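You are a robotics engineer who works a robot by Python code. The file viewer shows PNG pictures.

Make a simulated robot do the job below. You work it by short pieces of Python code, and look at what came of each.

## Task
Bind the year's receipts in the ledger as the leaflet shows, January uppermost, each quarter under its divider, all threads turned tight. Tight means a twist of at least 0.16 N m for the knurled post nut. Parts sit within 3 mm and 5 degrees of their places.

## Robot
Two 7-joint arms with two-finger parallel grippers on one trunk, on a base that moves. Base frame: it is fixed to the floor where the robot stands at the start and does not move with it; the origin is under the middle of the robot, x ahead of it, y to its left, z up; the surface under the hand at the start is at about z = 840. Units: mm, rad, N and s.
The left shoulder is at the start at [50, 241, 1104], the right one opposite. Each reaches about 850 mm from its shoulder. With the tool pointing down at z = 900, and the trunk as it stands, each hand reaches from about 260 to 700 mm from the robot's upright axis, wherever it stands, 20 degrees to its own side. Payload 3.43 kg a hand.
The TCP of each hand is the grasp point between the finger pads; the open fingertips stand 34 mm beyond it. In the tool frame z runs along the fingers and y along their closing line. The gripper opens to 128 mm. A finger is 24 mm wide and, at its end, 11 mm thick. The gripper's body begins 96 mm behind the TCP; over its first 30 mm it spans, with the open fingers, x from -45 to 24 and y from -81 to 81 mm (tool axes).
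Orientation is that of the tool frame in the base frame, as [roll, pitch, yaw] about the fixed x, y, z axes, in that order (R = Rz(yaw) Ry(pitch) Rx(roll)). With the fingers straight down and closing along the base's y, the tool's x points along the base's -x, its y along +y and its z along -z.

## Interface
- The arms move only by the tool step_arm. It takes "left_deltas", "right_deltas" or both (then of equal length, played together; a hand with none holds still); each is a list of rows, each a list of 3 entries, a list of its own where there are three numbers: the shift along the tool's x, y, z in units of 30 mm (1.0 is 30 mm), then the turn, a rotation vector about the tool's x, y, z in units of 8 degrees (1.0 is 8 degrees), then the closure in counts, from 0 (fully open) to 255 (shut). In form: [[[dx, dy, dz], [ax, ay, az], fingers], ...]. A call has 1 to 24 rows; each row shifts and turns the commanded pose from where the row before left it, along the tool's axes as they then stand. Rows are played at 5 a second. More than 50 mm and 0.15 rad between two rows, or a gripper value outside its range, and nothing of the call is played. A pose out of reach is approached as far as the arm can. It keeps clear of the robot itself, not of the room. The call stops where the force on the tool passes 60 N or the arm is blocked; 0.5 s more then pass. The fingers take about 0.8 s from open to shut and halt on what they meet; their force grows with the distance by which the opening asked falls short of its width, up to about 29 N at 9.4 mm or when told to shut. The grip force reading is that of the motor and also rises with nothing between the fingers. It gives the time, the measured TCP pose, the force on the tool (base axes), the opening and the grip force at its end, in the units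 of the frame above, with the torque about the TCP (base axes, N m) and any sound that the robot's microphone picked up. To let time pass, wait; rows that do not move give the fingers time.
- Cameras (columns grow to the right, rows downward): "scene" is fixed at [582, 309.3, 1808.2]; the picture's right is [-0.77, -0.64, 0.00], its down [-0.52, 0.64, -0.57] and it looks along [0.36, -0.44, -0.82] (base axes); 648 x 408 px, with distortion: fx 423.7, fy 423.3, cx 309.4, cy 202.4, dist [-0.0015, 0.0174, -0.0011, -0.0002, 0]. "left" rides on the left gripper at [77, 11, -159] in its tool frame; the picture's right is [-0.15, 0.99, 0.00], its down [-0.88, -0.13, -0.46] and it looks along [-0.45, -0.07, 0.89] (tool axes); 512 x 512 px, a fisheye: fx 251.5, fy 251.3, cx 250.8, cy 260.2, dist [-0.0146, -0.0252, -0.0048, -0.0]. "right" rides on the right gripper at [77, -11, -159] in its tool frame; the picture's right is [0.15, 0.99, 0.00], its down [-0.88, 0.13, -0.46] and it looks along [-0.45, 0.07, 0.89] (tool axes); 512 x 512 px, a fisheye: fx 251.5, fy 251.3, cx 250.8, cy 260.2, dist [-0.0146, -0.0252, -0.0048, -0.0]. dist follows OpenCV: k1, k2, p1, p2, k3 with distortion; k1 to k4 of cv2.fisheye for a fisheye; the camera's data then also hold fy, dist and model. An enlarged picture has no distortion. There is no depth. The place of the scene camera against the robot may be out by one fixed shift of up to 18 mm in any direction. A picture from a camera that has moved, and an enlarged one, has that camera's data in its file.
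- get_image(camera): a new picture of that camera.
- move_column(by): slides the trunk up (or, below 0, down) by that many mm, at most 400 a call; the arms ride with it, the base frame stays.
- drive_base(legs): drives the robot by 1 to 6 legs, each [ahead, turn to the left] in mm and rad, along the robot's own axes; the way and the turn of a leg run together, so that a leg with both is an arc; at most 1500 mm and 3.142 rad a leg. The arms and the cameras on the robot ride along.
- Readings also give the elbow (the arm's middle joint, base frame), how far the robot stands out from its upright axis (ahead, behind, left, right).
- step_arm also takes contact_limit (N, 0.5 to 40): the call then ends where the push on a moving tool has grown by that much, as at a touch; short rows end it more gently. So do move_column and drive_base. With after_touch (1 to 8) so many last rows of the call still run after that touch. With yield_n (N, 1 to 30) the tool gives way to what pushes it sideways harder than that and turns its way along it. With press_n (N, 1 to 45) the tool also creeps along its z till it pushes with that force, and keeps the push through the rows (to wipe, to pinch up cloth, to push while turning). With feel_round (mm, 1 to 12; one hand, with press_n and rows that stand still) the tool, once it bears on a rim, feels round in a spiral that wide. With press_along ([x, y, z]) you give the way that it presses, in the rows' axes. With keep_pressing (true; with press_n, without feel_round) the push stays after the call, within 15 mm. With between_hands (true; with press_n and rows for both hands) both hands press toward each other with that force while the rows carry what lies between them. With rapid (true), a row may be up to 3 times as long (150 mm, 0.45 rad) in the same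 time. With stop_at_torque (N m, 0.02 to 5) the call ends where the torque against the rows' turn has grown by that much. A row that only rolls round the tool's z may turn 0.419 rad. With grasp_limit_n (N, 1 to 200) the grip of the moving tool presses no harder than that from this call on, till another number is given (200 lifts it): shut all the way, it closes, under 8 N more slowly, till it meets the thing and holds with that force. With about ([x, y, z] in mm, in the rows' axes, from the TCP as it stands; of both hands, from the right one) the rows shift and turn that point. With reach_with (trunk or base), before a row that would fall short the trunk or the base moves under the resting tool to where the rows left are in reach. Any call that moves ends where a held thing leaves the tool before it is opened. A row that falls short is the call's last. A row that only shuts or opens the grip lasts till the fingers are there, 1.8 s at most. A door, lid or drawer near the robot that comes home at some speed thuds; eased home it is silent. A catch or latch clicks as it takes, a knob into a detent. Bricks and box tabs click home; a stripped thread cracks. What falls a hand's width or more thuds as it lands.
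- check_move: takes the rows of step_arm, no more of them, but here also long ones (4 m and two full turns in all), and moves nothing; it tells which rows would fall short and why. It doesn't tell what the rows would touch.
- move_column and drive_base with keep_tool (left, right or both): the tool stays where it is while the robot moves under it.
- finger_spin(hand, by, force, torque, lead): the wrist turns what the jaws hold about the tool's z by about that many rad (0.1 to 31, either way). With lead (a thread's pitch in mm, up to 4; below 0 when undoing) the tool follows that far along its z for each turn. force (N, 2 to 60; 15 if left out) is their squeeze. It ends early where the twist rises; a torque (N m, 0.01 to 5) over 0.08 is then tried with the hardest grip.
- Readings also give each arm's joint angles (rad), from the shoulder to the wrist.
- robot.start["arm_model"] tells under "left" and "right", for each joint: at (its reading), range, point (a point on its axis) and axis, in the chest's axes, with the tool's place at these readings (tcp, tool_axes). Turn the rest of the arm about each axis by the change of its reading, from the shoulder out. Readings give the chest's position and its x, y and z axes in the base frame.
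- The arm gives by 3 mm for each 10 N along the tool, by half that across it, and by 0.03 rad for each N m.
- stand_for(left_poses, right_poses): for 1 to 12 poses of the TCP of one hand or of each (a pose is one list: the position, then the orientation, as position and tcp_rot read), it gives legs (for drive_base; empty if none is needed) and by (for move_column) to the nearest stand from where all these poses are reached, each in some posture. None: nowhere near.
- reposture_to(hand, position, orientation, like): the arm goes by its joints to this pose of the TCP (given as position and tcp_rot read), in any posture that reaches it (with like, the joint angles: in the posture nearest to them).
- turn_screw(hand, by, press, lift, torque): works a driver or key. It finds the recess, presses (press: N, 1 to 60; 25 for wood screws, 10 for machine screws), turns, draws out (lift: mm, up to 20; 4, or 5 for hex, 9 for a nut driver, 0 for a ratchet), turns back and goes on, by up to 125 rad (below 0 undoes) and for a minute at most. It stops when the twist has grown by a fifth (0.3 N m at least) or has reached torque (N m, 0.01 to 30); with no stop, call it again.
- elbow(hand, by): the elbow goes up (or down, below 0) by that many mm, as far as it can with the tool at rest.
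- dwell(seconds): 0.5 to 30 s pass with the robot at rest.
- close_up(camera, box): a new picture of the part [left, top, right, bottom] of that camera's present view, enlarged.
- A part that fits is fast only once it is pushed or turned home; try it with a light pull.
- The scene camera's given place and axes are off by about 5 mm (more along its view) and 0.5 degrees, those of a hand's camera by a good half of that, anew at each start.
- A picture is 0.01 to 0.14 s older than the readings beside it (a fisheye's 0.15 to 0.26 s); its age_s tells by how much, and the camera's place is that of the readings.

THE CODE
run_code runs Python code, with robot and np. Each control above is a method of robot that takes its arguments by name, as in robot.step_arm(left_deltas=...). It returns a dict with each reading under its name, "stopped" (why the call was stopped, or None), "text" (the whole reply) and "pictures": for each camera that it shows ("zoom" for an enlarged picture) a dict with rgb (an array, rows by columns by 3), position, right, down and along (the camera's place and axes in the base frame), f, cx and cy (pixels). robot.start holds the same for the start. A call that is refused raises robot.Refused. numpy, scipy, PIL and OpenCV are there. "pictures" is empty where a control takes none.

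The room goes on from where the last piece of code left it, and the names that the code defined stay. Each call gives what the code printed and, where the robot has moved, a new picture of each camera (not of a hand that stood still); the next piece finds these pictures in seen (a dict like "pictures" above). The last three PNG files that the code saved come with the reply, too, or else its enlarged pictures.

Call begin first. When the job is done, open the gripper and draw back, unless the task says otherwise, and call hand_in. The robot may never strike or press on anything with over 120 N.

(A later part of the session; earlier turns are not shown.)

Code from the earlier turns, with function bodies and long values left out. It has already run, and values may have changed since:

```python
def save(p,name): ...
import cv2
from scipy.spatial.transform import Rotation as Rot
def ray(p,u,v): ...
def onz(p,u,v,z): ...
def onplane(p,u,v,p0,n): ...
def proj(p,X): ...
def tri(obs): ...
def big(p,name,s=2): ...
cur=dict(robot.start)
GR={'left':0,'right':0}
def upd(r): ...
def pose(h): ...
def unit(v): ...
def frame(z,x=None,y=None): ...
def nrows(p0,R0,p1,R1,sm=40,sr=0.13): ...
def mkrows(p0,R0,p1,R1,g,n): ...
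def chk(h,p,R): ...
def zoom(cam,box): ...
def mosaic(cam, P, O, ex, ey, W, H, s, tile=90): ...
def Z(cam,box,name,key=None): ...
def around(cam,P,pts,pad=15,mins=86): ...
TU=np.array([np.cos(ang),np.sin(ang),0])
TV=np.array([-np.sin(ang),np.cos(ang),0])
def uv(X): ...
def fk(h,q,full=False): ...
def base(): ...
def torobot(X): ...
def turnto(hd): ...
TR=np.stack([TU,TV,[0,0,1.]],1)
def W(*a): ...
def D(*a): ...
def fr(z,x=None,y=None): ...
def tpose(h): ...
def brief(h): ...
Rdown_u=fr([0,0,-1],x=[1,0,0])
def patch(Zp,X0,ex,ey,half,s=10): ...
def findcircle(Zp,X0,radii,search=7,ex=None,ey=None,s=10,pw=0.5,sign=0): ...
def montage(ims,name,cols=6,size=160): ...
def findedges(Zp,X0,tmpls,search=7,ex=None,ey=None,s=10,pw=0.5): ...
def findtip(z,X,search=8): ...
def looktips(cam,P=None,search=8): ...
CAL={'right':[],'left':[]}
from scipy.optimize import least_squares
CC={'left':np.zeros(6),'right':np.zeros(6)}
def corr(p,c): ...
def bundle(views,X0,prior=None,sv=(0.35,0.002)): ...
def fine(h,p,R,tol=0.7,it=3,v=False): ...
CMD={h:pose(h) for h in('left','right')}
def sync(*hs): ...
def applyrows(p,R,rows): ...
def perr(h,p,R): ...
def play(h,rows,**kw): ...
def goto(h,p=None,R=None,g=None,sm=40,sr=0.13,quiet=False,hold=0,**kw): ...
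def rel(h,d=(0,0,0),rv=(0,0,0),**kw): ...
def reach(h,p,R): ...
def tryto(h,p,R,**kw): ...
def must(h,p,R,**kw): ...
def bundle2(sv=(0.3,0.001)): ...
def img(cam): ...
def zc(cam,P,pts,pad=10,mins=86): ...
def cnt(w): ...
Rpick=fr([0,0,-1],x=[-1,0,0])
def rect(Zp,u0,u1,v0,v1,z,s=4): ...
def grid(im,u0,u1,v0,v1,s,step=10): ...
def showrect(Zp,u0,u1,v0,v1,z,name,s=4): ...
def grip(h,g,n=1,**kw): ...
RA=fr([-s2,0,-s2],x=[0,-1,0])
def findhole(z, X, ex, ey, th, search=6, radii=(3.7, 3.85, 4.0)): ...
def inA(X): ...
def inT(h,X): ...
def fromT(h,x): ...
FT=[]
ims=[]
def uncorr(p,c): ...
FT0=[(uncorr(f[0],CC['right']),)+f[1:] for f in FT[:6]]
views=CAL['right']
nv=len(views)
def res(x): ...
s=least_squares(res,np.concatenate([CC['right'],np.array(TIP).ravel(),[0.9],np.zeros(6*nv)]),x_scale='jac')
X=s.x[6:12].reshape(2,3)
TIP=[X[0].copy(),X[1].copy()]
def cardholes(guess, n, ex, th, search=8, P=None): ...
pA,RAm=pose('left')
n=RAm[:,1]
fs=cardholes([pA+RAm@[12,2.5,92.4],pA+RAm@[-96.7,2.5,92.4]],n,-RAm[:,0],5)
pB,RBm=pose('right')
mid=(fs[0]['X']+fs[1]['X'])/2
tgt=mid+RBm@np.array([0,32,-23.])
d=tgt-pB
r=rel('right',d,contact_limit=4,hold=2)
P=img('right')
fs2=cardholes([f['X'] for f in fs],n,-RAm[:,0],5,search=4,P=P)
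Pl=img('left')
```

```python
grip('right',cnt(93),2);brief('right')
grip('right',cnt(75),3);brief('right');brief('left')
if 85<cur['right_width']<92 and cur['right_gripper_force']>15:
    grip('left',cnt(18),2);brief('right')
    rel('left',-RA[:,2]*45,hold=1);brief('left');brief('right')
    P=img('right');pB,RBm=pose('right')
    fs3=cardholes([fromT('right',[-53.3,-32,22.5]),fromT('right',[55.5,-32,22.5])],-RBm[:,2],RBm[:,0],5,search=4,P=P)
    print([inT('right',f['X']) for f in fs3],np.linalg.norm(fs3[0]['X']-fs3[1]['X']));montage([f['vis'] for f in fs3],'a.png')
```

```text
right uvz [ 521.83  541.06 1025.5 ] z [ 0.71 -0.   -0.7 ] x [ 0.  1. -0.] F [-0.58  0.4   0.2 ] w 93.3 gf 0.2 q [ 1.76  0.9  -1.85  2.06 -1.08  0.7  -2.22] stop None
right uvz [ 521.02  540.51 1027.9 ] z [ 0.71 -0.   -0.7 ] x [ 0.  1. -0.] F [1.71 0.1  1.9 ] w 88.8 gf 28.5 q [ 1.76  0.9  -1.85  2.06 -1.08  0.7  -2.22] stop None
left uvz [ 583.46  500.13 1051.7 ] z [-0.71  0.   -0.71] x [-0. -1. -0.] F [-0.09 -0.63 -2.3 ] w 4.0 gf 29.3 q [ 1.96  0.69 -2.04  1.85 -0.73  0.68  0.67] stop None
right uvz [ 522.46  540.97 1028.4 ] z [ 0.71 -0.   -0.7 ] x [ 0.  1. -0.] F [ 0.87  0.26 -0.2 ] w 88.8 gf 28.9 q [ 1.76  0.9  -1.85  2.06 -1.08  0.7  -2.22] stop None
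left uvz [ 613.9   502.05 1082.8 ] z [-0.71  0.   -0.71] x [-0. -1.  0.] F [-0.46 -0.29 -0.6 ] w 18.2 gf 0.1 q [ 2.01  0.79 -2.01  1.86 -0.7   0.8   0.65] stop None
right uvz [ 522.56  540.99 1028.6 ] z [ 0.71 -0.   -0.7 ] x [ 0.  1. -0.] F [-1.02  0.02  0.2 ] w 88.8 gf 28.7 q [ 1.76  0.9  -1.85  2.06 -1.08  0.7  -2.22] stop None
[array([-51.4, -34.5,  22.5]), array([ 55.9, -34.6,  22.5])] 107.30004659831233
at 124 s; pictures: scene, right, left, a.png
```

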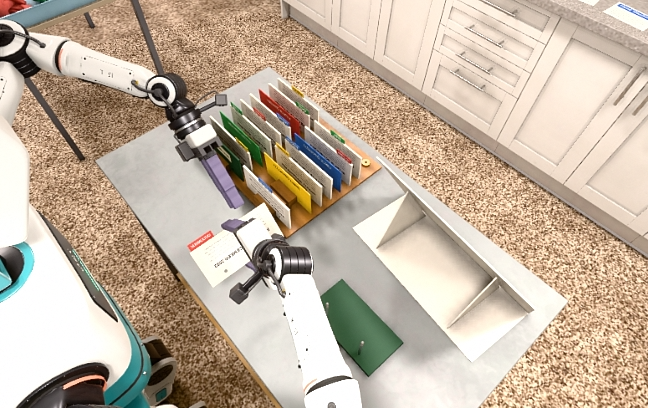

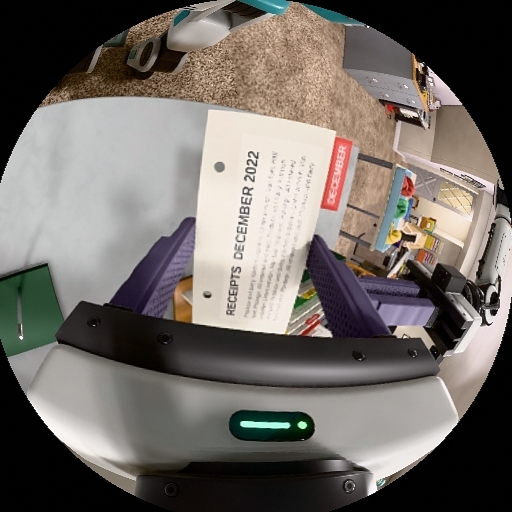

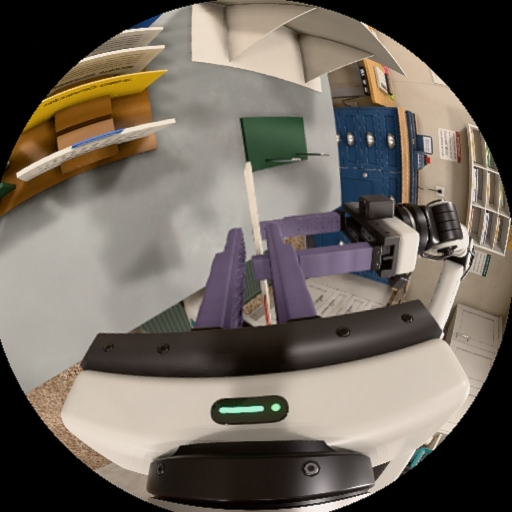

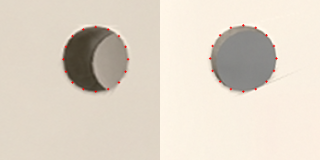

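```python
ims=[]
for sy in(-1,1):
    X=fromT('right',[0,sy*45,24.8]);zz=zc('right',P,[X]);im=patch(zz,X,RBm[:,1],-RBm[:,0],25,8)
    cv2.line(im,(200,0),(200,30),(255,0,0),1);cv2.line(im,(200,370),(200,400),(255,0,0),1);ims.append(im)
montage(ims,'a.png',size=400)
Pl=img('left');save(zc('left',Pl,[fromT('right',[-95,-45,27]),fromT('right',[95,45,27])],pad=10),'b.png')
```

```text
at 124 s; pictures: a.png, b.png
```

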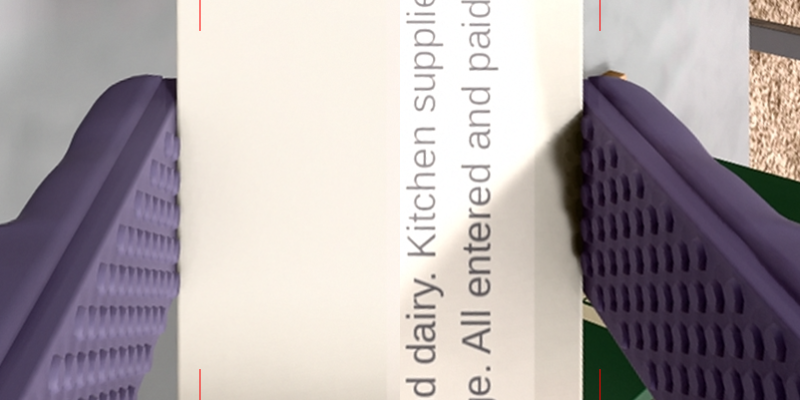

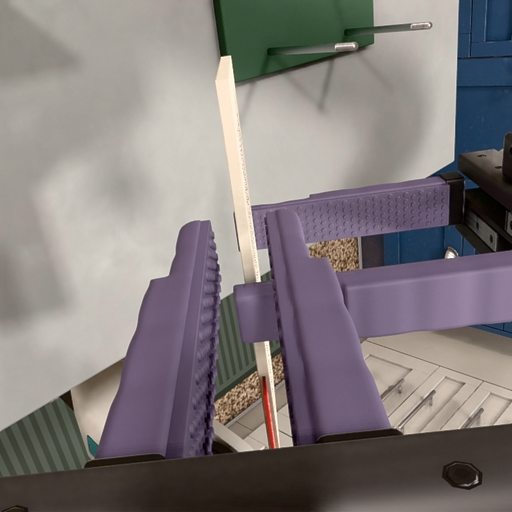

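```python
grip('right',cnt(75),3,grasp_limit_n=12);brief('right')
must('right',W(400,480,1040),fr([0.2,0,-1],x=[0.7,0.7,0]))
must('right',W(281,408,1000),Rdown_u)
must('right',W(281,408,975),Rdown_u,hold=3,quiet=False)
def tipsR(P,search=4): 
    return [findtip(zc('right',P,[X]),X,search) for X in TIP]
P=img('right');pB,RBm=pose('right')
fh=cardholes([fromT('right',[-52,-33,24.8]),fromT('right',[55.9,-33,24.8])],-RBm[:,2],RBm[:,0],5,search=4,P=P)
ft=tipsR(P)
print('holes',[inT('right',f['X']) for f in fh],np.linalg.norm(fh[0]['X']-fh[1]['X']))
print('tips',[uv(f['X']) for f in ft],np.linalg.norm(ft[0]['X']-ft[1]['X']))
montage([f['vis'] for f in fh+ft],'a.png')
```

```text
right uvz [ 522.67  540.91 1028.5 ] z [ 0.71 -0.   -0.7 ] x [ 0.  1. -0.] F [ 0.01 -0.61  0.3 ] w 89.4 gf 12.6 q [ 1.76  0.9  -1.85  2.06 -1.08  0.7  -2.22] stop None
right uvz [280.13 408.26 972.9 ] z [-0. -0. -1.] x [ 1.  0. -0.] F [-1.15 -0.41 -0.6 ] w 89.4 gf 13.0 q [ 1.94  0.73 -2.16  1.47 -1.26  1.27 -0.94] stop None
   err [-0.87  0.26 -2.1 ] [-0.21  0.06  0.06]
holes [array([-52.7, -32.1,  24.8]), array([ 56.1, -32.2,  24.8])] 108.8000459558727
tips [array([229.04, 466.57, 936.2 ]), array([336.35, 466.63, 936.19])] 107.31152803250018
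at 129 s; pictures: scene, right, a.png
```

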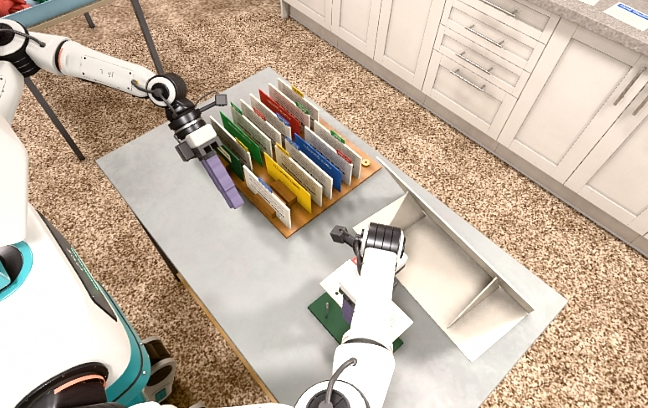

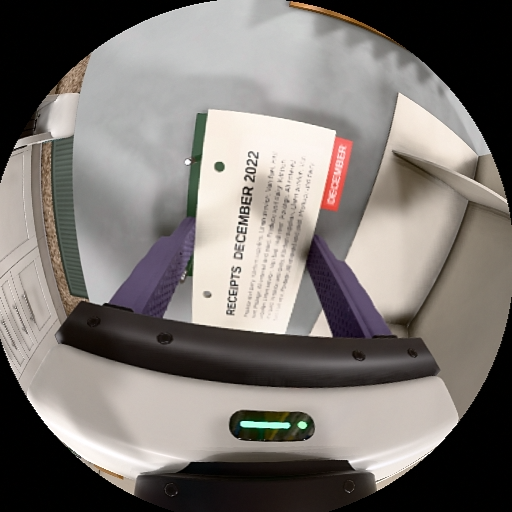

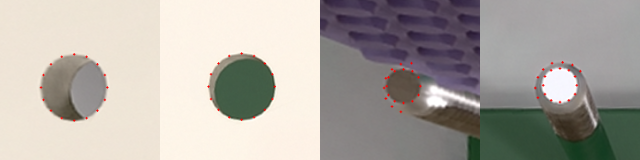

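```python
def dither(h,amps=(2.5,2.0,1.5,1.0,0.6,0.3),zs=0.6,hold=2):
    p0,R0=CMD[h];rows=[];last=np.zeros(3)
    k=0
    for a in amps:
        for j in range(3):
            t=k*2*np.pi/3.0;k+=1
            o=D(a*np.cos(t),a*np.sin(t),zs*a*np.cos(t+1.0))
            rows.append([(R0.T@(o-last)/30).tolist(),[0,0,0],float(GR[h])]);last=o
    rows.append([(R0.T@(-last)/30).tolist(),[0,0,0],float(GR[h])])
    rows+=[[[0,0,0],[0,0,0],float(GR[h])]]*hold
    return play(h,rows)
T0=W(280,434.8,974)
goto('right',T0,Rdown_u,hold=2)
for i in range(4):
    dither('right');print(*perr('right',T0,Rdown_u),cur['t'])
for i in range(3):
    upd(robot.dwell(seconds=1.0));print('dwell',*perr('right',T0,Rdown_u),cur['t'])
```

```text
right uvz [281.44 433.18 973.  ] z [-0. -0. -1.] x [ 1.  0. -0.] F [-0.07  0.39 -1.  ] w 89.4 gf 12.5 q [ 1.97  0.8  -2.17  1.6  -1.29  1.26 -0.87] stop None
   err [ 1.44 -1.62 -1.  ] [-0.21  0.06  0.06]
[ 0.01  0.67 -1.1 ] [-0.21 -0.    0.06] 134.4
[ 2.08 -0.08 -0.7 ] [-0.21 -0.    0.06] 138.7
[ 1.82  0.79 -0.7 ] [-0.21 -0.    0.06] 143.0
[ 1.62  0.75 -0.3 ] [-0.21  0.06  0.06] 147.3
dwell [ 1.72  0.77 -0.7 ] [-0.21  0.06  0.06] 148.3
dwell [ 1.72  0.77 -0.6 ] [-0.21 -0.    0.06] 149.3
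dwell [ 1.72  0.77 -0.6 ] [-0.21 -0.    0.06] 150.3
at 150 s; pictures: scene, right
```

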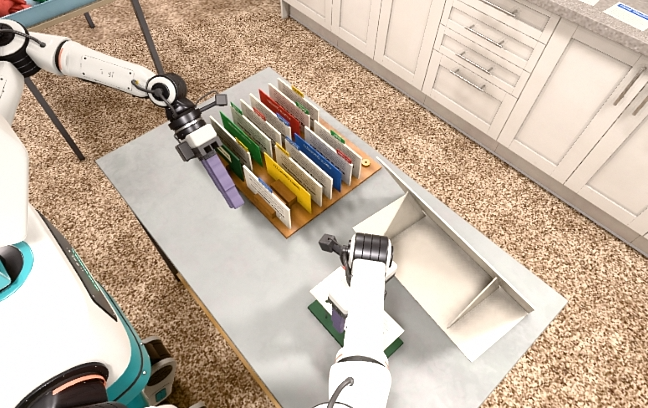

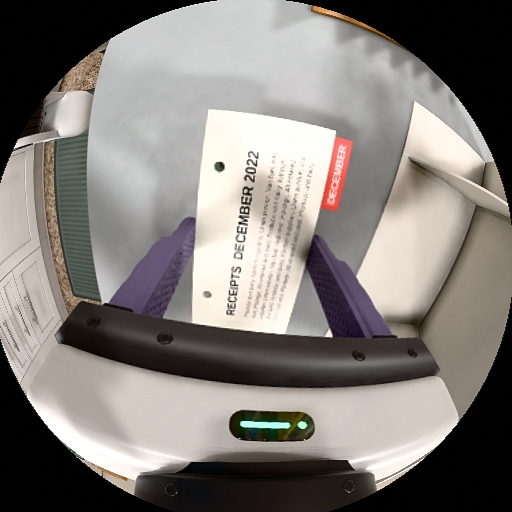

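```python
def servo(h,p,R,tol=0.5,ztol=1.0,it=14,gain=0.6,v=False,**kw):
    p=np.array(p)
    for i in range(it):
        e,ea=perr(h,p,R)
        if v: print('   ',e,ea)
        if np.hypot(e[0],e[1])<tol and abs(e[2])<ztol and abs(ea[2])<0.3: return True
        d=-e*gain
        if abs(e[2])<ztol*0.6: d[2]=0
        rv=np.radians([0,0,-ea[2]*gain if abs(ea[2])>0.15 else 0])
        r=rel(h,TR@d,rv,hold=1,**kw)
        if r['stopped']: return False
    return False
print(servo('right',T0,Rdown_u,v=True))
P=img('right');pB,RBm=pose('right');ims=[]
for x in(-52,56.2):
    X=fromT('right',[x,-32,23.4]);zz=zc('right',P,[X]);ims.append(patch(zz,X,TU,-TV,8,20))
montage(ims,'a.png',size=300)
```

```text
[ 1.72  0.77 -0.6 ] [-0.21 -0.    0.06]
    [ 0.64 -0.03  0.1 ] [-0.21 -0.    0.06]
    [ 0.18  0.29 -1.2 ] [-0.21 -0.    0.06]
    [-0.86 -0.71  0.5 ] [-0.21 -0.    0.06]
    [-1.55  0.29  0.  ] [-0.32  0.06  0.06]
    [ 0.69  0.28 -0.2 ] [-0.21  0.06  0.06]
    [ 0.69  0.28 -0.3 ] [-0.21 -0.    0.06]
    [ 0.82  0.1  -0.5 ] [-0.21 -0.    0.06]
    [-0.42  0.79 -0.5 ] [-0.32 -0.    0.06]
    [ 1.14 -0.55  0.8 ] [-0.21  0.06  0.06]
    [-0.78  0.53 -0.7 ] [-0.21 -0.    0.06]
    [ 0.15 -2.36  0.3 ] [-0.21  0.06  0.06]
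    [-0.51 -0.95  0.1 ] [-0.32 -0.    0.06]
    [0.74 0.6  1.  ] [-0.21  0.06  0.06]
False
at 157 s; pictures: scene, a.png
```

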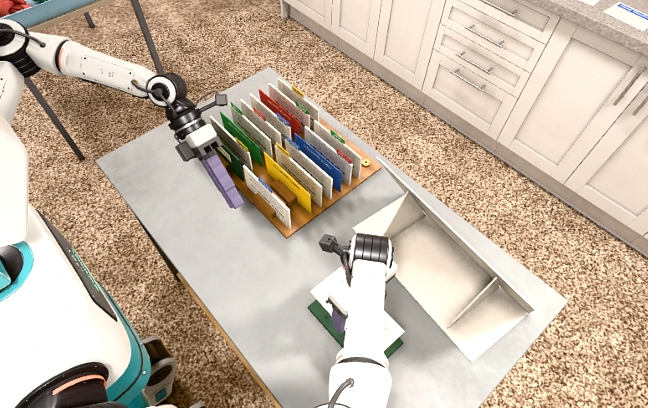

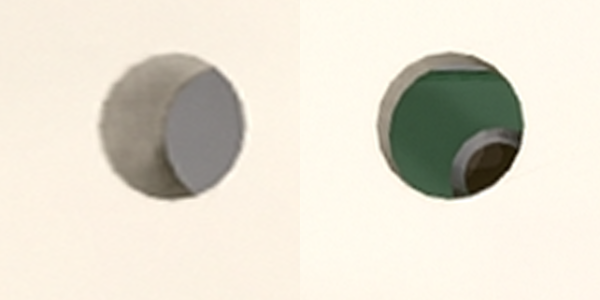

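```python
print(*perr('right',T0,Rdown_u),uv(cur['chest position']))
def column(by,**kw):
    c0=np.array(cur['chest position']);r=upd(robot.move_column(by=by,**kw));d=np.array(cur['chest position'])-c0
    for h in CMD: CMD[h]=(CMD[h][0]+d,CMD[h][1])
    return r
for by in(-3,-2,5,-5):
    r=column(by,contact_limit=3);print(by,*perr('right',T0,Rdown_u),uv(cur['chest position']),r['stopped'],cur['t'])
```

```text
[0.56 0.46 1.1 ] [-0.21 -0.    0.06] [ 556.58  941.44 1213.7 ]
-3 [ 0.07  1.49 -3.3 ] [-0.21 -0.    0.06] [ 556.56  941.54 1213.7 ] None 158.2
-2 [ 1.    0.24 -5.5 ] [-0.21 -0.    0.06] [ 558.24  940.11 1211.8 ] None 159.0
5 [0.43 0.03 0.3 ] [-0.32 -0.    0.06] [ 558.24  940.11 1211.8 ] None 159.9
-5 [ 0.16  2.12 -6.2 ] [-0.21  0.06  0.06] [ 558.26  940.02 1211.8 ] None 160.8
at 161 s; pictures: scene, right, left
```

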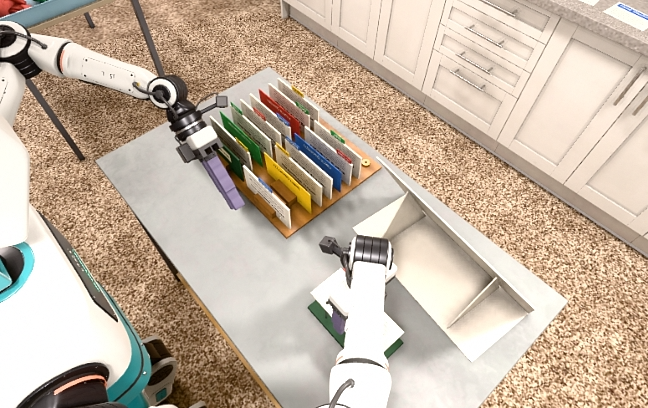

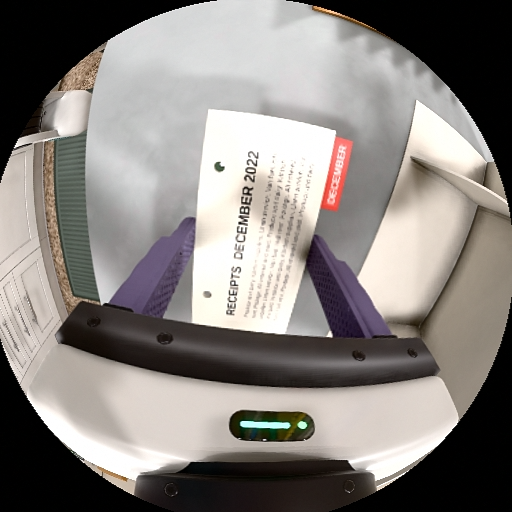

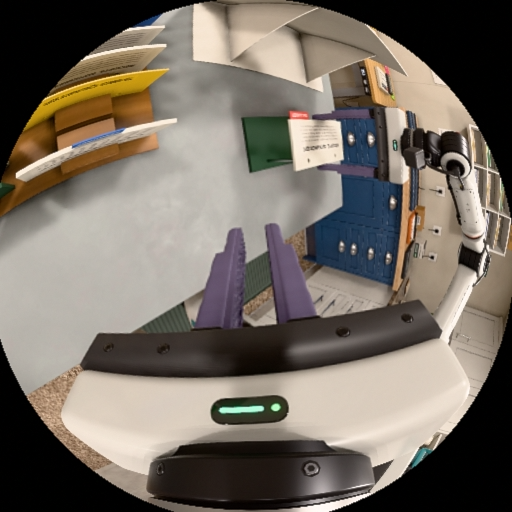

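```python
sync()
T1=W(279.8,435.0,968)
print(servo('right',T1,Rdown_u,tol=0.7,ztol=1.2,gain=0.5),*perr('right',T1,Rdown_u))
P=img('right');pB,RBm=pose('right');ims=[]
for x in(-52,56.2):
    X=fromT('right',[x,-32,23.4]);zz=zc('right',P,[X]);ims.append(patch(zz,X,TU,-TV,8,20))
montage(ims,'a.png',size=240)
Pl=img('left');save(zc('left',Pl,[TIP[0],TIP[1]],pad=20),'b.png')
```

```text
True [ 0.36  0.19 -0.6 ] [-0.32 -0.    0.06]
at 162 s; pictures: scene, a.png, b.png
```

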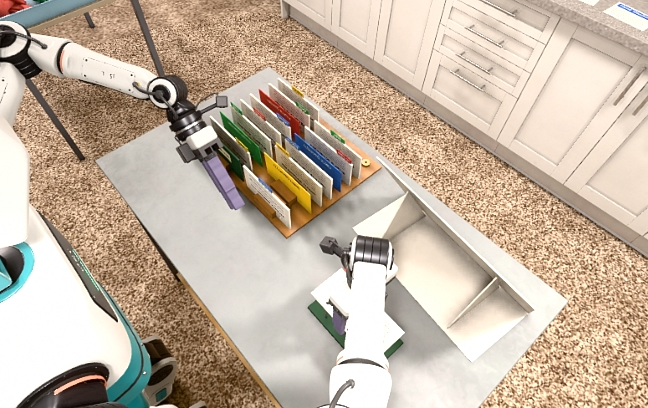

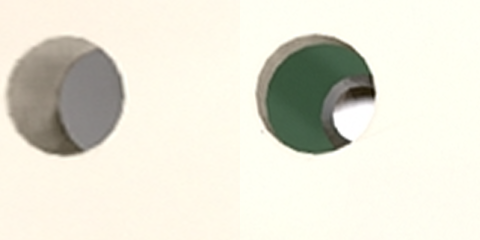

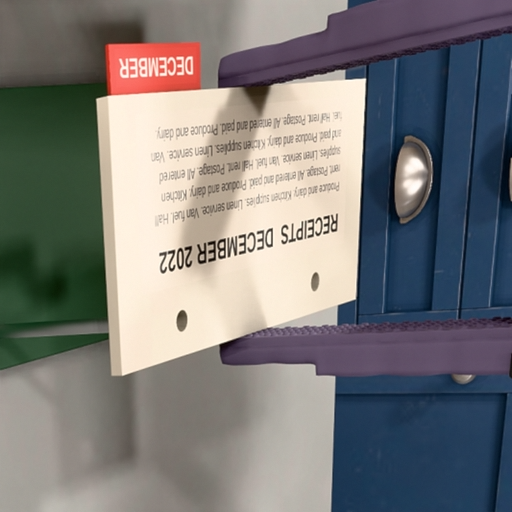

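```python
print('last',*perr('right',T1,Rdown_u))
upd(robot.dwell(seconds=0.5));print('now',*perr('right',T1,Rdown_u),cur['t'])
P=img('right');print(inT('right',P['position']))
for i in range(5):
    rel('right',D(0,0,0.0),hold=1);a=perr('right',T1,Rdown_u)[0];t0=cur['t']
    upd(robot.dwell(seconds=0.5));b=perr('right',T1,Rdown_u)[0]
    upd(robot.dwell(seconds=0.5));c=perr('right',T1,Rdown_u)[0];print(a,b,c,cur['t']-t0)
print('cmd',uv(CMD['right'][0]))
```

```text
last [ 0.36  0.19 -0.6 ] [-0.32 -0.    0.06]
now [ 0.34  0.29 -0.8 ] [-0.21 -0.    0.06] 162.4
[  73.32  -14.31 -155.93]
[ 0.34  0.29 -0.8 ] [ 0.34  0.29 -0.8 ] [ 0.34  0.29 -0.8 ] 1.0
[ 0.34  0.29 -0.8 ] [ 0.34  0.29 -0.8 ] [ 0.34  0.29 -0.8 ] 1.0
[ 0.34  0.29 -0.8 ] [ 0.34  0.29 -0.8 ] [ 0.34  0.29 -0.8 ] 1.0
[ 0.34  0.29 -0.8 ] [ 0.34  0.29 -0.8 ] [ 0.34  0.29 -0.8 ] 1.0
[ 0.34  0.29 -0.8 ] [ 0.34  0.29 -0.8 ] [ 0.34  0.29 -0.8 ] 1.0
cmd [279.42 436.81 967.8 ]
at 170 s; pictures: scene
```

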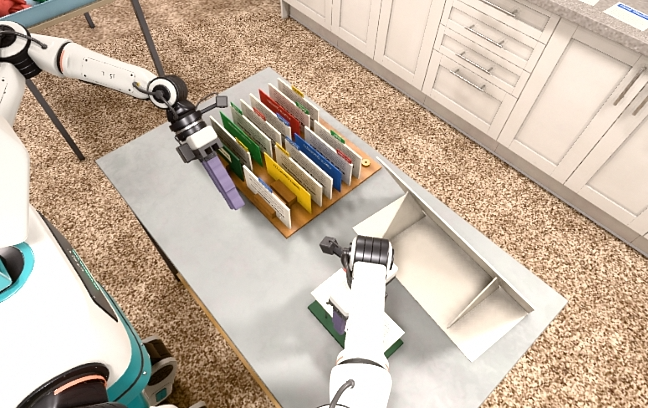

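```python
def camM(p): 
    Rm=np.stack([p['right'],p['down'],p['along']],1).astype(float);U,_,Vt=np.linalg.svd(Rm);return U@Vt
goto('right',W(280,413,976),Rdown_u,hold=3)
E0p=np.array([77.,-11,-159]);E0R=frame([-0.4512,0.0663,0.89],x=[0.1463,0.9893,0])
log=[]
def attach(p,Pmain,tp,tR,Ep,ER):
    Rm=tR@ER@(camM(Pmain).T@camM(p));q=dict(p);q['position']=tp+tR@Ep;q['right'],q['down'],q['along']=Rm[:,0],Rm[:,1],Rm[:,2];return q
for i,d in enumerate([(0,0,0)]+[(0.5,0,0)]*4+[(-0.5,0,0)]*4+[(0,-0.5,0)]*2+[(0,0.5,0)]*2):
    rel('right',D(d),hold=2)
    P0=robot.get_image(camera='right')['pictures']['right'];z0=around('right',P0,[TIP[1]])
    zq=corr(attach(z0,P0,*CMD['right'],E0p,E0R),CC['right']);f=findtip(zq,TIP[1],4)
    p,R=pose('right')
    print(uv(CMD['right'][0]),'read-cmd',perr('right',*CMD['right'])[0],'tip seen (cmd pose)',uv(f['X'])[:2],'cam in tool',R.T@(P0['position']-p),np.degrees(Rot.from_matrix((R@E0R).T@camM(P0)).as_rotvec()),'zoom-main',z0['position']-P0['position'])
```

```text
right uvz [280.31 412.36 977.5 ] z [ 0.  0. -1.] x [ 1. -0.  0.] F [-0.78  0.37 -1.1 ] w 89.4 gf 12.8 q [ 1.94  0.75 -2.13  1.48 -1.26  1.3  -0.94] stop None
   err [ 0.31 -0.64  1.5 ] [ 0.03 -0.11 -0.06]
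[280. 413. 976.] read-cmd [ 0.37 -0.43  1.5 ] tip seen (cmd pose) [336.65 466.93] cam in tool [  76.89  -10.49 -157.84] [ 0.01 -0.01 -0.1 ] zoom-main [0. 0. 0.]
[280.5 413.  976. ] read-cmd [-0.13 -0.43  1.5 ] tip seen (cmd pose) [337.25 466.83] cam in tool [  76.89  -10.49 -157.84] [ 0.01 -0.02 -0.09] zoom-main [0. 0. 0.]
[281. 413. 976.] read-cmd [-0.8  -1.17  0.3 ] tip seen (cmd pose) [337.65 467.03] cam in tool [  77.78  -12.28 -157.94] [-0.05 -0.16 -0.02] zoom-main [0. 0. 0.]
[281.5 413.  976. ] read-cmd [-0.4  -2.23 -0.2 ] tip seen (cmd pose) [337.25 467.83] cam in tool [  78.59  -12.23 -158.5 ] [-0.02  0.02  0.08] zoom-main [0. 0. 0.]
[282. 413. 976.] read-cmd [-0.67 -0.66 -0.1 ] tip seen (cmd pose) [336.85 467.43] cam in tool [  78.11  -11.49 -158.3 ] [ 0.06  0.01 -0.08] zoom-main [0. 0. 0.]
[281.5 413.  976. ] read-cmd [-0.27 -0.68  0.  ] tip seen (cmd pose) [336.45 467.53] cam in tool [  78.11  -11.49 -158.3 ] [ 0.06  0.   -0.06] zoom-main [0. 0. 0.]
[281. 413. 976.] read-cmd [-0.62 -1.04  0.3 ] tip seen (cmd pose) [336.95 466.63] cam in tool [  76.59  -12.03 -159.3 ] [-0.    0.   -0.09] zoom-main [0. 0. 0.]
[280.5 413.  976. ] read-cmd [-0.11 -1.65  0.4 ] tip seen (cmd pose) [337.15 467.53] cam in tool [  76.15  -12.76 -159.  ] [ 0.07  0.01 -0.04] zoom-main [0. 0. 0.]
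[280. 413. 976.] read-cmd [-1.01 -1.8   0.  ] tip seen (cmd pose) [337.35 466.83] cam in tool [  77.35  -13.99 -159.  ] [ 0.    0.06 -0.05] zoom-main [0. 0. 0.]
[280.  412.5 976. ] read-cmd [-0.54 -3.35 -0.1 ] tip seen (cmd pose) [337.25 467.83] cam in tool [  77.01  -13.27 -159.44] [-0.07 -0.02  0.04] zoom-main [0. 0. 0.]
[280. 412. 976.] read-cmd [-0.65 -2.76 -0.1 ] tip seen (cmd pose) [337.25 467.33] cam in tool [  76.44  -13.07 -159.78] [ 0.12 -0.02 -0.01] zoom-main [0. 0. 0.]
[280.  412.5 976. ] read-cmd [-0.65 -3.26 -0.1 ] tip seen (cmd pose) [337.25 467.83] cam in tool [  76.44  -13.07 -159.78] [ 0.12 -0.02  0.  ] zoom-main [0. 0. 0.]
[280. 413. 976.] read-cmd [-0.65 -3.76 -0.1 ] tip seen (cmd pose) [337.25 468.33] cam in tool [  76.44  -13.07 -159.78] [ 0.12 -0.02  0.  ] zoom-main [0. 0. 0.]
at 180 s; pictures: scene, right, 361_zoom.png, 364_zoom.png, 367_zoom.png
```

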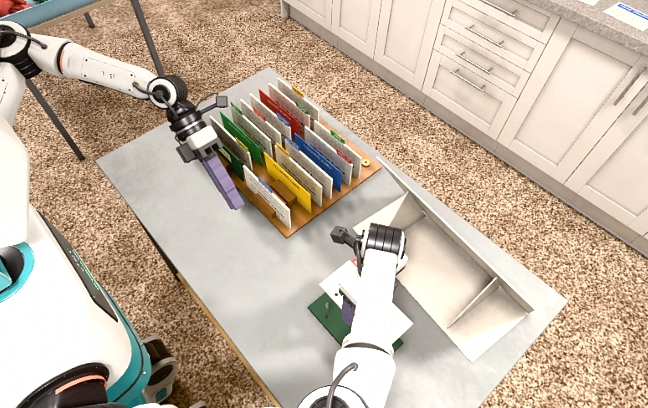

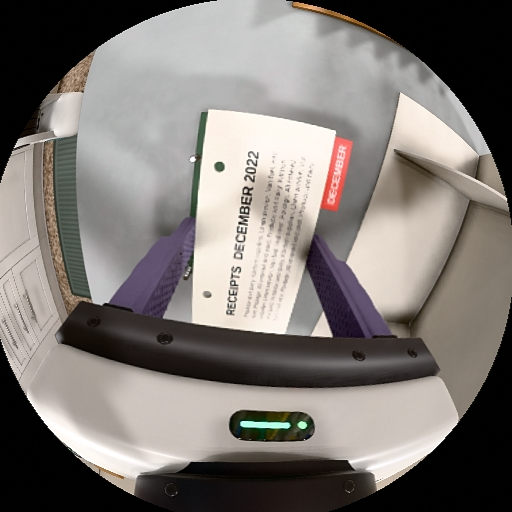

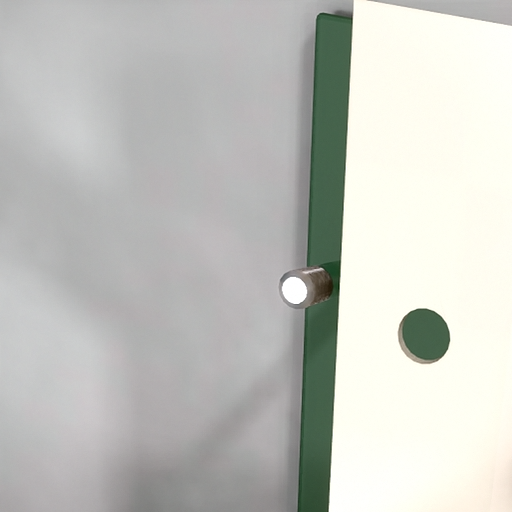

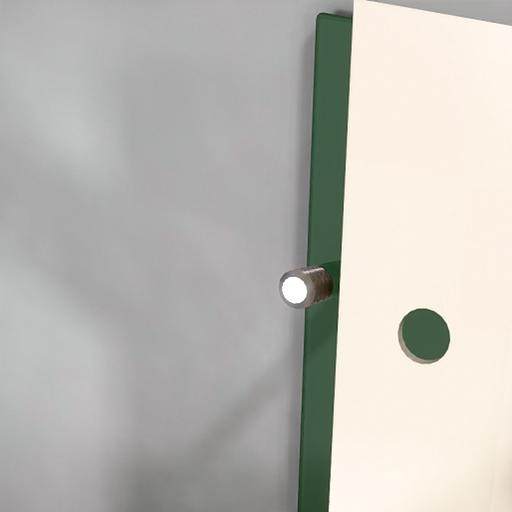

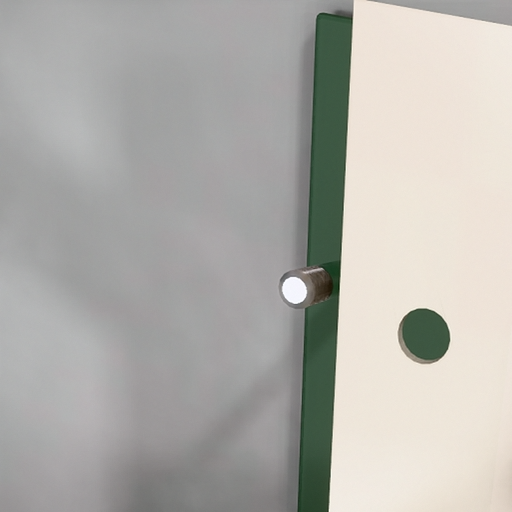

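```python
EX={'right':(np.array([77.,-11,-159]),frame([-0.4512,0.0663,0.89],x=[0.1463,0.9893,0])),
    'left':(np.array([77.,11,-159]),frame([-0.4512,-0.0663,0.89],x=[-0.1463,0.9893,0]))}
def img(cam):
    p=robot.get_image(camera=cam)['pictures'][cam]
    q=corr(attach(p,p,*CMD[cam],*EX[cam]),CC[cam]);q['raw']=p;return q
def zc(cam,P,pts,pad=10,mins=86):
    z=around(cam,P,pts,pad,mins);return corr(attach(z,P['raw'],*CMD[cam],*EX[cam]),CC[cam])
def inT(h,X):
    p,R=CMD[h];return R.T@(X-p)
def fromT(h,x):
    p,R=CMD[h];return p+R@np.array(x,float)
goto('right',W(280,413,972),Rdown_u,hold=3)
P=img('right');RBm=CMD['right'][1]
fh=cardholes([fromT('right',[-52,-32,23.4]),fromT('right',[56,-32,23.4])],-RBm[:,2],RBm[:,0],5,search=4,P=P)
ft=tipsR(P)
print('holes',[inT('right',f['X']) for f in fh],np.linalg.norm(fh[0]['X']-fh[1]['X']))
print('tips',[uv(f['X']) for f in ft],np.linalg.norm(ft[0]['X']-ft[1]['X']))
montage([f['vis'] for f in fh+ft],'a.png')
```

```text
right uvz [280.73 410.6  973.6 ] z [ 0.  0. -1.] x [ 1. -0.  0.] F [-0.1  -0.02 -0.7 ] w 89.4 gf 12.5 q [ 1.93  0.75 -2.13  1.48 -1.27  1.29 -0.94] stop None
   err [ 0.73 -2.4   1.6 ] [ 0.09 -0.   -0.06]
holes [array([-53.1, -31.8,  23.4]), array([ 55.2, -32.1,  23.4])] 108.30041551166826
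tips [array([229.44, 467.47, 936.2 ]), array([336.65, 467.53, 936.19])] 107.21152804862908
at 181 s; pictures: scene, right, a.png
```

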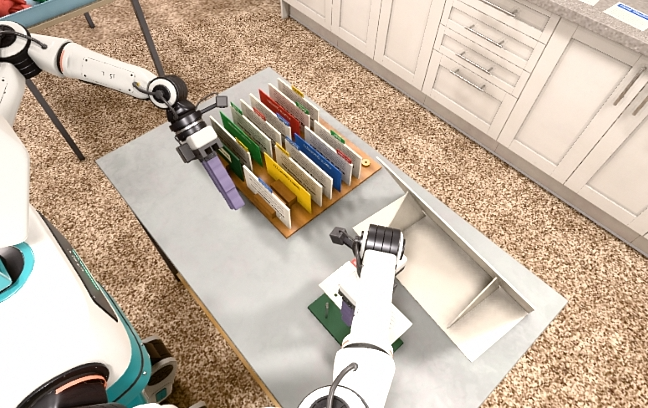

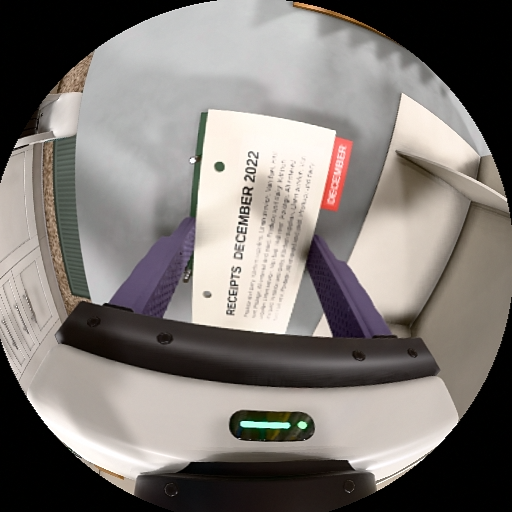

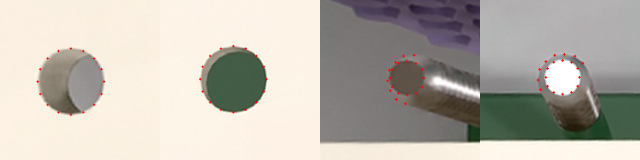

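```python
LP=108.0
def toscale(fs):
    o=np.array(fs[0]['Z']['position']);A,B=fs[0]['X'],fs[1]['X'];k=LP/np.linalg.norm(A-B)
    return [o+(A-o)*k,o+(B-o)*k]
def alignpose(holesT,tips,th,gap):
    # holesT: tool-frame hole centres on top face; returns pose with the card's underside gap above the tips
    R=CMD['right'][1];dh=R@(holesT[1]-holesT[0]);dt=tips[1]-tips[0]
    a=np.arctan2(dt[1],dt[0])-np.arctan2(dh[1],dh[0])
    R=Rot.from_rotvec([0,0,a]).as_matrix()@R
    p=(tips[0]+tips[1])/2+[0,0,gap+th]-R@((holesT[0]+holesT[1])/2)
    return p,R,np.degrees(a)
HT=[inT('right',X) for X in toscale(fh)];tp=toscale(ft)
p,R,a=alignpose(HT,tp,5,4);print(HT,[uv(x) for x in tp],uv(p),a)
goto('right',p+[0,0,3],R,quiet=True);goto('right',p,R,hold=2)
P=img('right');ims=[]
for X in HT:
    X=fromT('right',X);zz=zc('right',P,[X]);ims.append(patch(zz,X,TU,-TV,8,15))
r=goto('right',p-[0,0,12],R,contact_limit=2.5,sm=3,hold=2)
P=img('right')
for X in HT:
    X=fromT('right',X);zz=zc('right',P,[X]);ims.append(patch(zz,X,TU,-TV,8,15))
montage(ims,'a.png',size=200)
```

```text
[array([-52.74, -31.75,  22.91]), array([ 55.26, -32.05,  22.91])] [array([228.51, 467.77, 934.8 ]), array([336.51, 467.83, 934.79])] [281.18 435.91 966.7 ] -0.12640707472691345
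right uvz [281.1  435.05 967.  ] z [ 0.  0. -1.] x [ 1. -0.  0.] F [ 0.33 -0.14 -0.1 ] w 89.4 gf 12.8 q [ 1.95  0.8  -2.15  1.6  -1.31  1.28 -0.87] stop None
   err [-0.08 -0.85  0.3 ] [ 0.09 -0.    0.07]
right uvz [281.23 435.48 955.6 ] z [ 0.  0. -1.] x [ 1. -0.  0.] F [-0.79 -0.14 -0.2 ] w 89.4 gf 12.5 q [ 1.93  0.8  -2.15  1.6  -1.32  1.25 -0.87] stop None
   err [ 0.04 -0.42  0.9 ] [ 0.09 -0.    0.07]
at 184 s; pictures: scene, right, a.png
```

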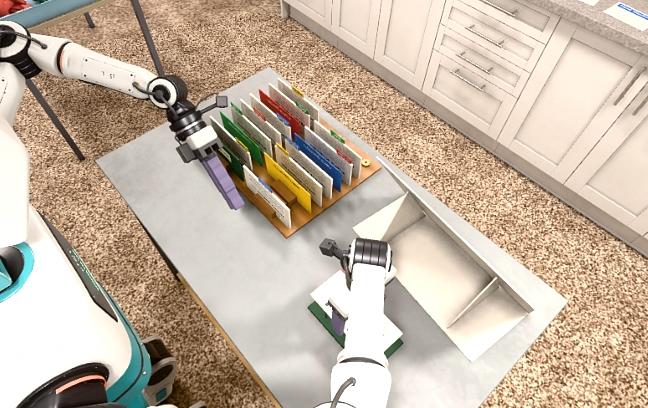

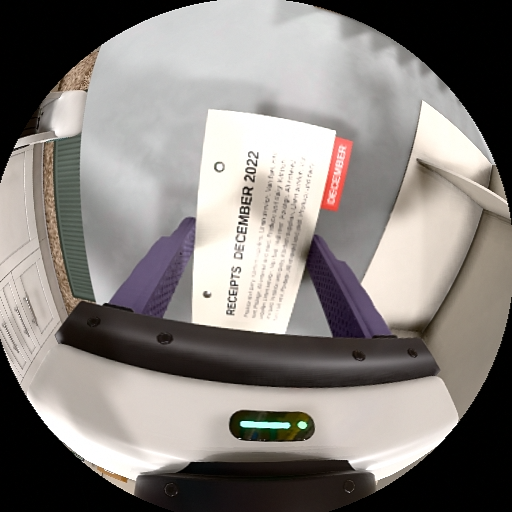

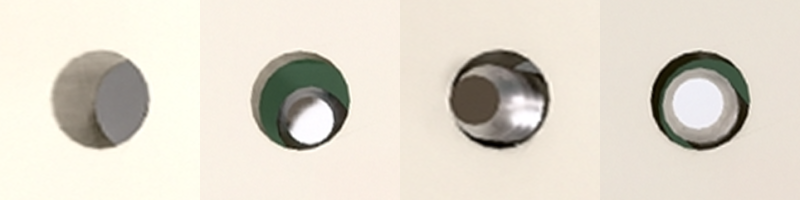

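```python
def setz(h,z):
    p=CMD[h][0].copy();p[2]=z;return p
r=goto('right',setz('right',892),contact_limit=4,sm=8,hold=1)
pl=CMD['right'][0].copy()
if not r['stopped']:
    r=goto('right',setz('right',874),contact_limit=3,sm=1,hold=1);print(r['text'][:600])
```

```text
right uvz [282.72 433.41 892.3 ] z [ 0.  0. -1.] x [ 1. -0.  0.] F [ 0.7  -0.48  0.4 ] w 89.4 gf 12.8 q [ 1.77  0.79 -2.14  1.56 -1.41  1.16 -0.85] stop None
   err [ 1.53 -2.49  0.3 ] [ 0.09 -0.    0.07]
right uvz [281.24 434.27 880.9 ] z [-0.  0. -1.] x [ 1. -0. -0.] F [-0.73  0.68  0.7 ] w 89.4 gf 12.6 q [ 1.75  0.78 -2.14  1.55 -1.42  1.13 -0.85] stop stopped in row 16 (right hand): the force on the tool changed by as much as was asked; the commanded pose now lies on the row's line, as far along as the tool got
   err [ 0.06 -1.64  6.9 ] [0.09 0.06 0.07]
t: 190.0
left_position: [1040.3, 12.0, 1079.0]
left_tcp_rot: [2.357, 0.002, -1.75]
left_wrist_force: [0.4, 0.1, 1.3]
left_moment: [0.01, 0.01, 0.0]
left_width: 18.2
left_gripper_force: 0.1
left_joint angles: [1.995, 0.791, -2.009, 1.855, -0.707, 0.789, 0.648]
left_elbow: [1462.1, 122.0, 1297.9]
right_position: [699.7, 5.6, 880.9]
right_tcp_rot: [-3.14, 0.001, -0.179]
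right_wrist_force: [-0.6, 0.8, 0.7]
right_moment: [-0.04, 0.01, -0.02]
right_width: 89.4
right_gripper_force: 12.6
right_joint angles: [1.747, 0.778, -2.138, 1.552, -1.422, 1.134, -0.848]
right_elbow: [572.9, 250.3, 1240.8]
right
at 190 s; pictures: scene, right
```

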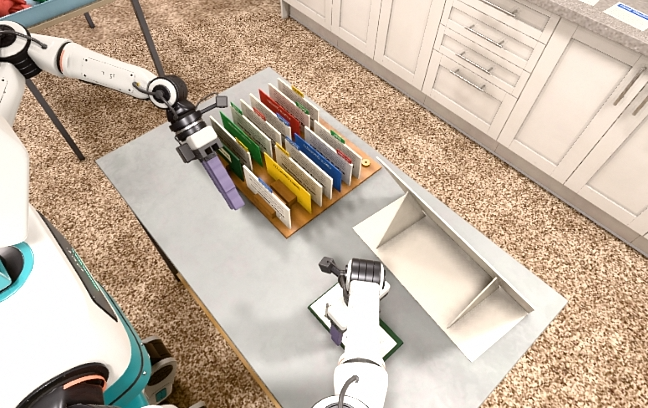

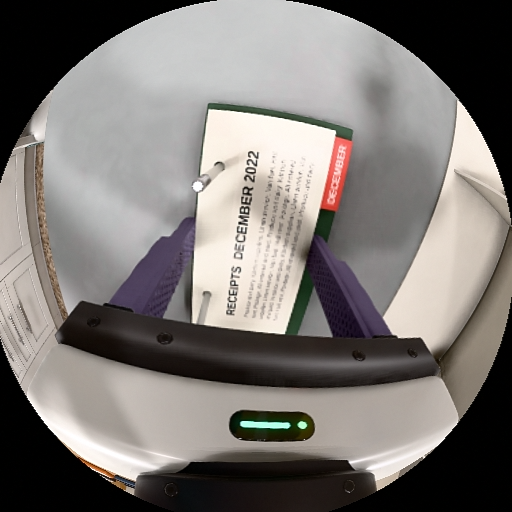

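```python
CMD['right']=(np.array([pl[0],pl[1],880.4]),R.copy())
def play(h,rows,**kw):
    p0,R0=CMD[h]
    r=upd(robot.step_arm(**{h+'_deltas':rows},**kw))
    if r['stopped'] and "on the row's line" in r['stopped']:
        pm=pose(h)[0];best=None;p,R=p0,R0
        for row in rows:
            p2,R2=applyrows(p,R,[row]);d=p2-p
            t=0 if d@d<1e-9 else float(np.clip((pm-p)@d/(d@d),0,1));q=p+t*d
            if best is None or np.linalg.norm(q-pm)<best[0]-1e-6: best=(np.linalg.norm(q-pm),q,R@Rot.from_rotvec(np.array(row[1])*np.radians(8)*t).as_matrix())
            p,R=p2,R2
        CMD[h]=(best[1],best[2]);return r
    CMD[h]=applyrows(p0,R0,rows)
    e,ea=perr(h,*CMD[h])
    if r['stopped'] or np.linalg.norm(e)>7 or np.linalg.norm(ea)>2.5:
        if not r['stopped']: print('  !! off aim',e,ea, r['text'].split('\n')[0][:200])
        sync(h)
    return r
rel('right',[0,0,1.0]);r=grip('right',cnt(100),3);print([k for k in r if 'sound' in k.lower()],r['stopped'])
r=goto('right',setz('right',985),sm=20,hold=2)
P=img('right');ft=tipsR(P);tp2=toscale(ft);print([uv(x) for x in tp2])
save(zc('right',P,[W(180,370,850),W(390,480,850)]),'a.png')
```

```text
[] None
right uvz [282.34 434.36 984.7 ] z [-0. -0. -1.] x [ 1. -0.  0.] F [0.14 0.33 1.3 ] w 100.5 gf 0.1 q [ 1.92  0.83 -2.05  1.6  -1.33  1.36 -0.86] stop None
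   err [ 1.16 -1.54 -0.3 ] [-0.03  0.    0.07]
[array([228.38, 467.33, 935.46]), array([336.38, 467.09, 935.46])]
at 194 s; pictures: scene, right, a.png
```

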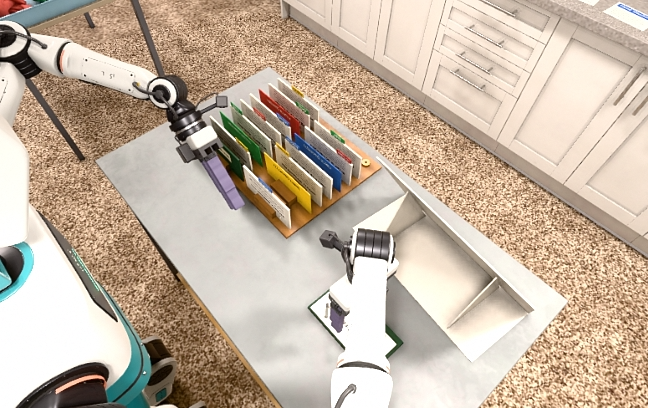

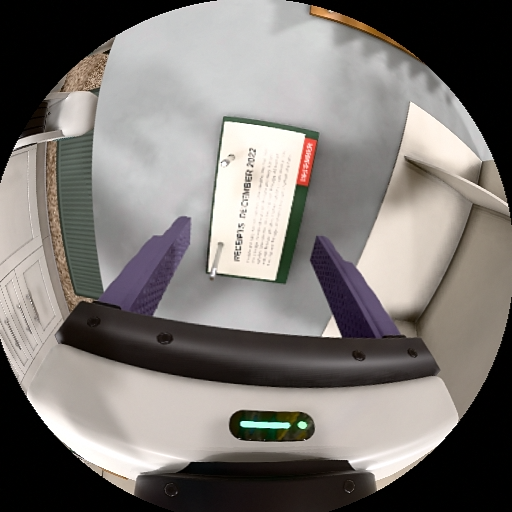

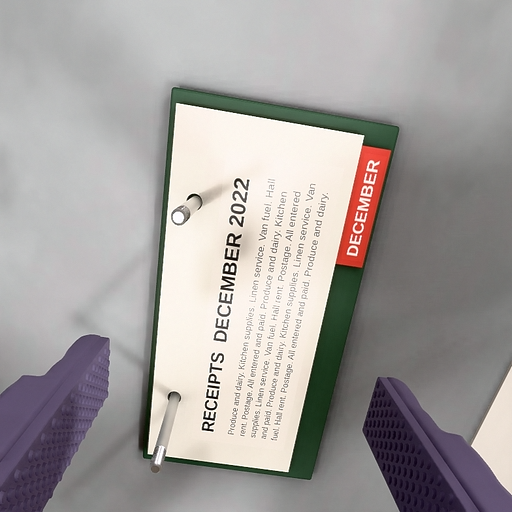

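```python
TIP=[W(228.4,467.4,935.2),W(336.4,467.3,935.2)]
def drive(legs,**kw):
    r=upd(robot.drive_base(legs=[[float(a),float(b)] for a,b in legs],**kw));sync()
    if r['stopped']: raise RuntimeError('drive stopped: '+r['stopped'])
    return r
def heading(): 
    x=TR.T@np.array(cur['chest axes'])[0] if False else None
    return base()[1]
def turnto(hd,tol=2.0):
    for i in range(2):
        d=(hd-base()[1]+180)%360-180
        if abs(d)<tol: break
        drive([[0,np.radians(d)]])
    print('base',base())
# name: column, slot, tab (-1,0,1 or None), thickness
CARDS=dict(NOV=(1,5,0,5),OCT=(0,7,-1,5),Q4=(1,7,None,2),SEP=(0,4,1,5),AUG=(1,9,0,5),JUL=(1,2,-1,5),Q3=(0,3,None,2),JUN=(1,4,1,5),MAY=(0,8,0,5),APR=(1,8,-1,5),Q2=(1,3,None,2),MAR=(0,5,1,5),FEB=(0,1,0,5),JAN=(1,6,-1,5),Q1=(0,6,None,2),COVER=(1,1,None,4))
COLU=[672.5,882.0];ZTOP=941.
def cardinfo(nm):
    col,slot,tab,th=CARDS[nm];side=1 if tab in(0,-1) else -1
    return dict(name=nm,uc=COLU[col],v=381-36*(slot-1),tab=tab,th=th,side=side,boff=50. if tab==0 else 0.,h=90.)
def hover(C,z=1000,R=None):
    R=Rpick if R is None else R
    up=C['uc']+44*C['side']
    must('left',W(up,C['v'],1090),R,g=cnt(18));must('left',W(up,C['v'],z),R,hold=2)
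def lookcard(C,name='a.png'):
    P=img('left');up=C['uc']+44*C['side']
    u0=C['uc']-110;u1=max(up+30,C['uc']+10)
    z=zc('left',P,[W(u0,C['v'],ZTOP),W(u1,C['v'],ZTOP)],pad=8)
    showrect(z,u0,u1,C['v']-45,C['v']+45,ZTOP,name,s=4);return z
must('right',W(330,520,1080),fr([0,0,-1],x=[0.7,0.7,0]))
must('left',W(720,520,1100),fr([0,0,-1],x=[-0.7,-0.7,0]))
turnto(-130)
C=cardinfo('NOV');hover(C);brief('left');z=lookcard(C)
```

```text
base (array([555.96, 939.81]), np.float64(-130.91950494072177))
left uvz [927.04 236.1  998.3 ] z [ 0. -0. -1.] x [-1.   -0.01 -0.  ] F [-0.53  0.11  0.3 ] w 18.2 gf 0.0 q [ 2.19  1.61 -2.05  1.   -1.67  1.67 -1.47] stop None
at 205 s; pictures: scene, right, left, a.png
```

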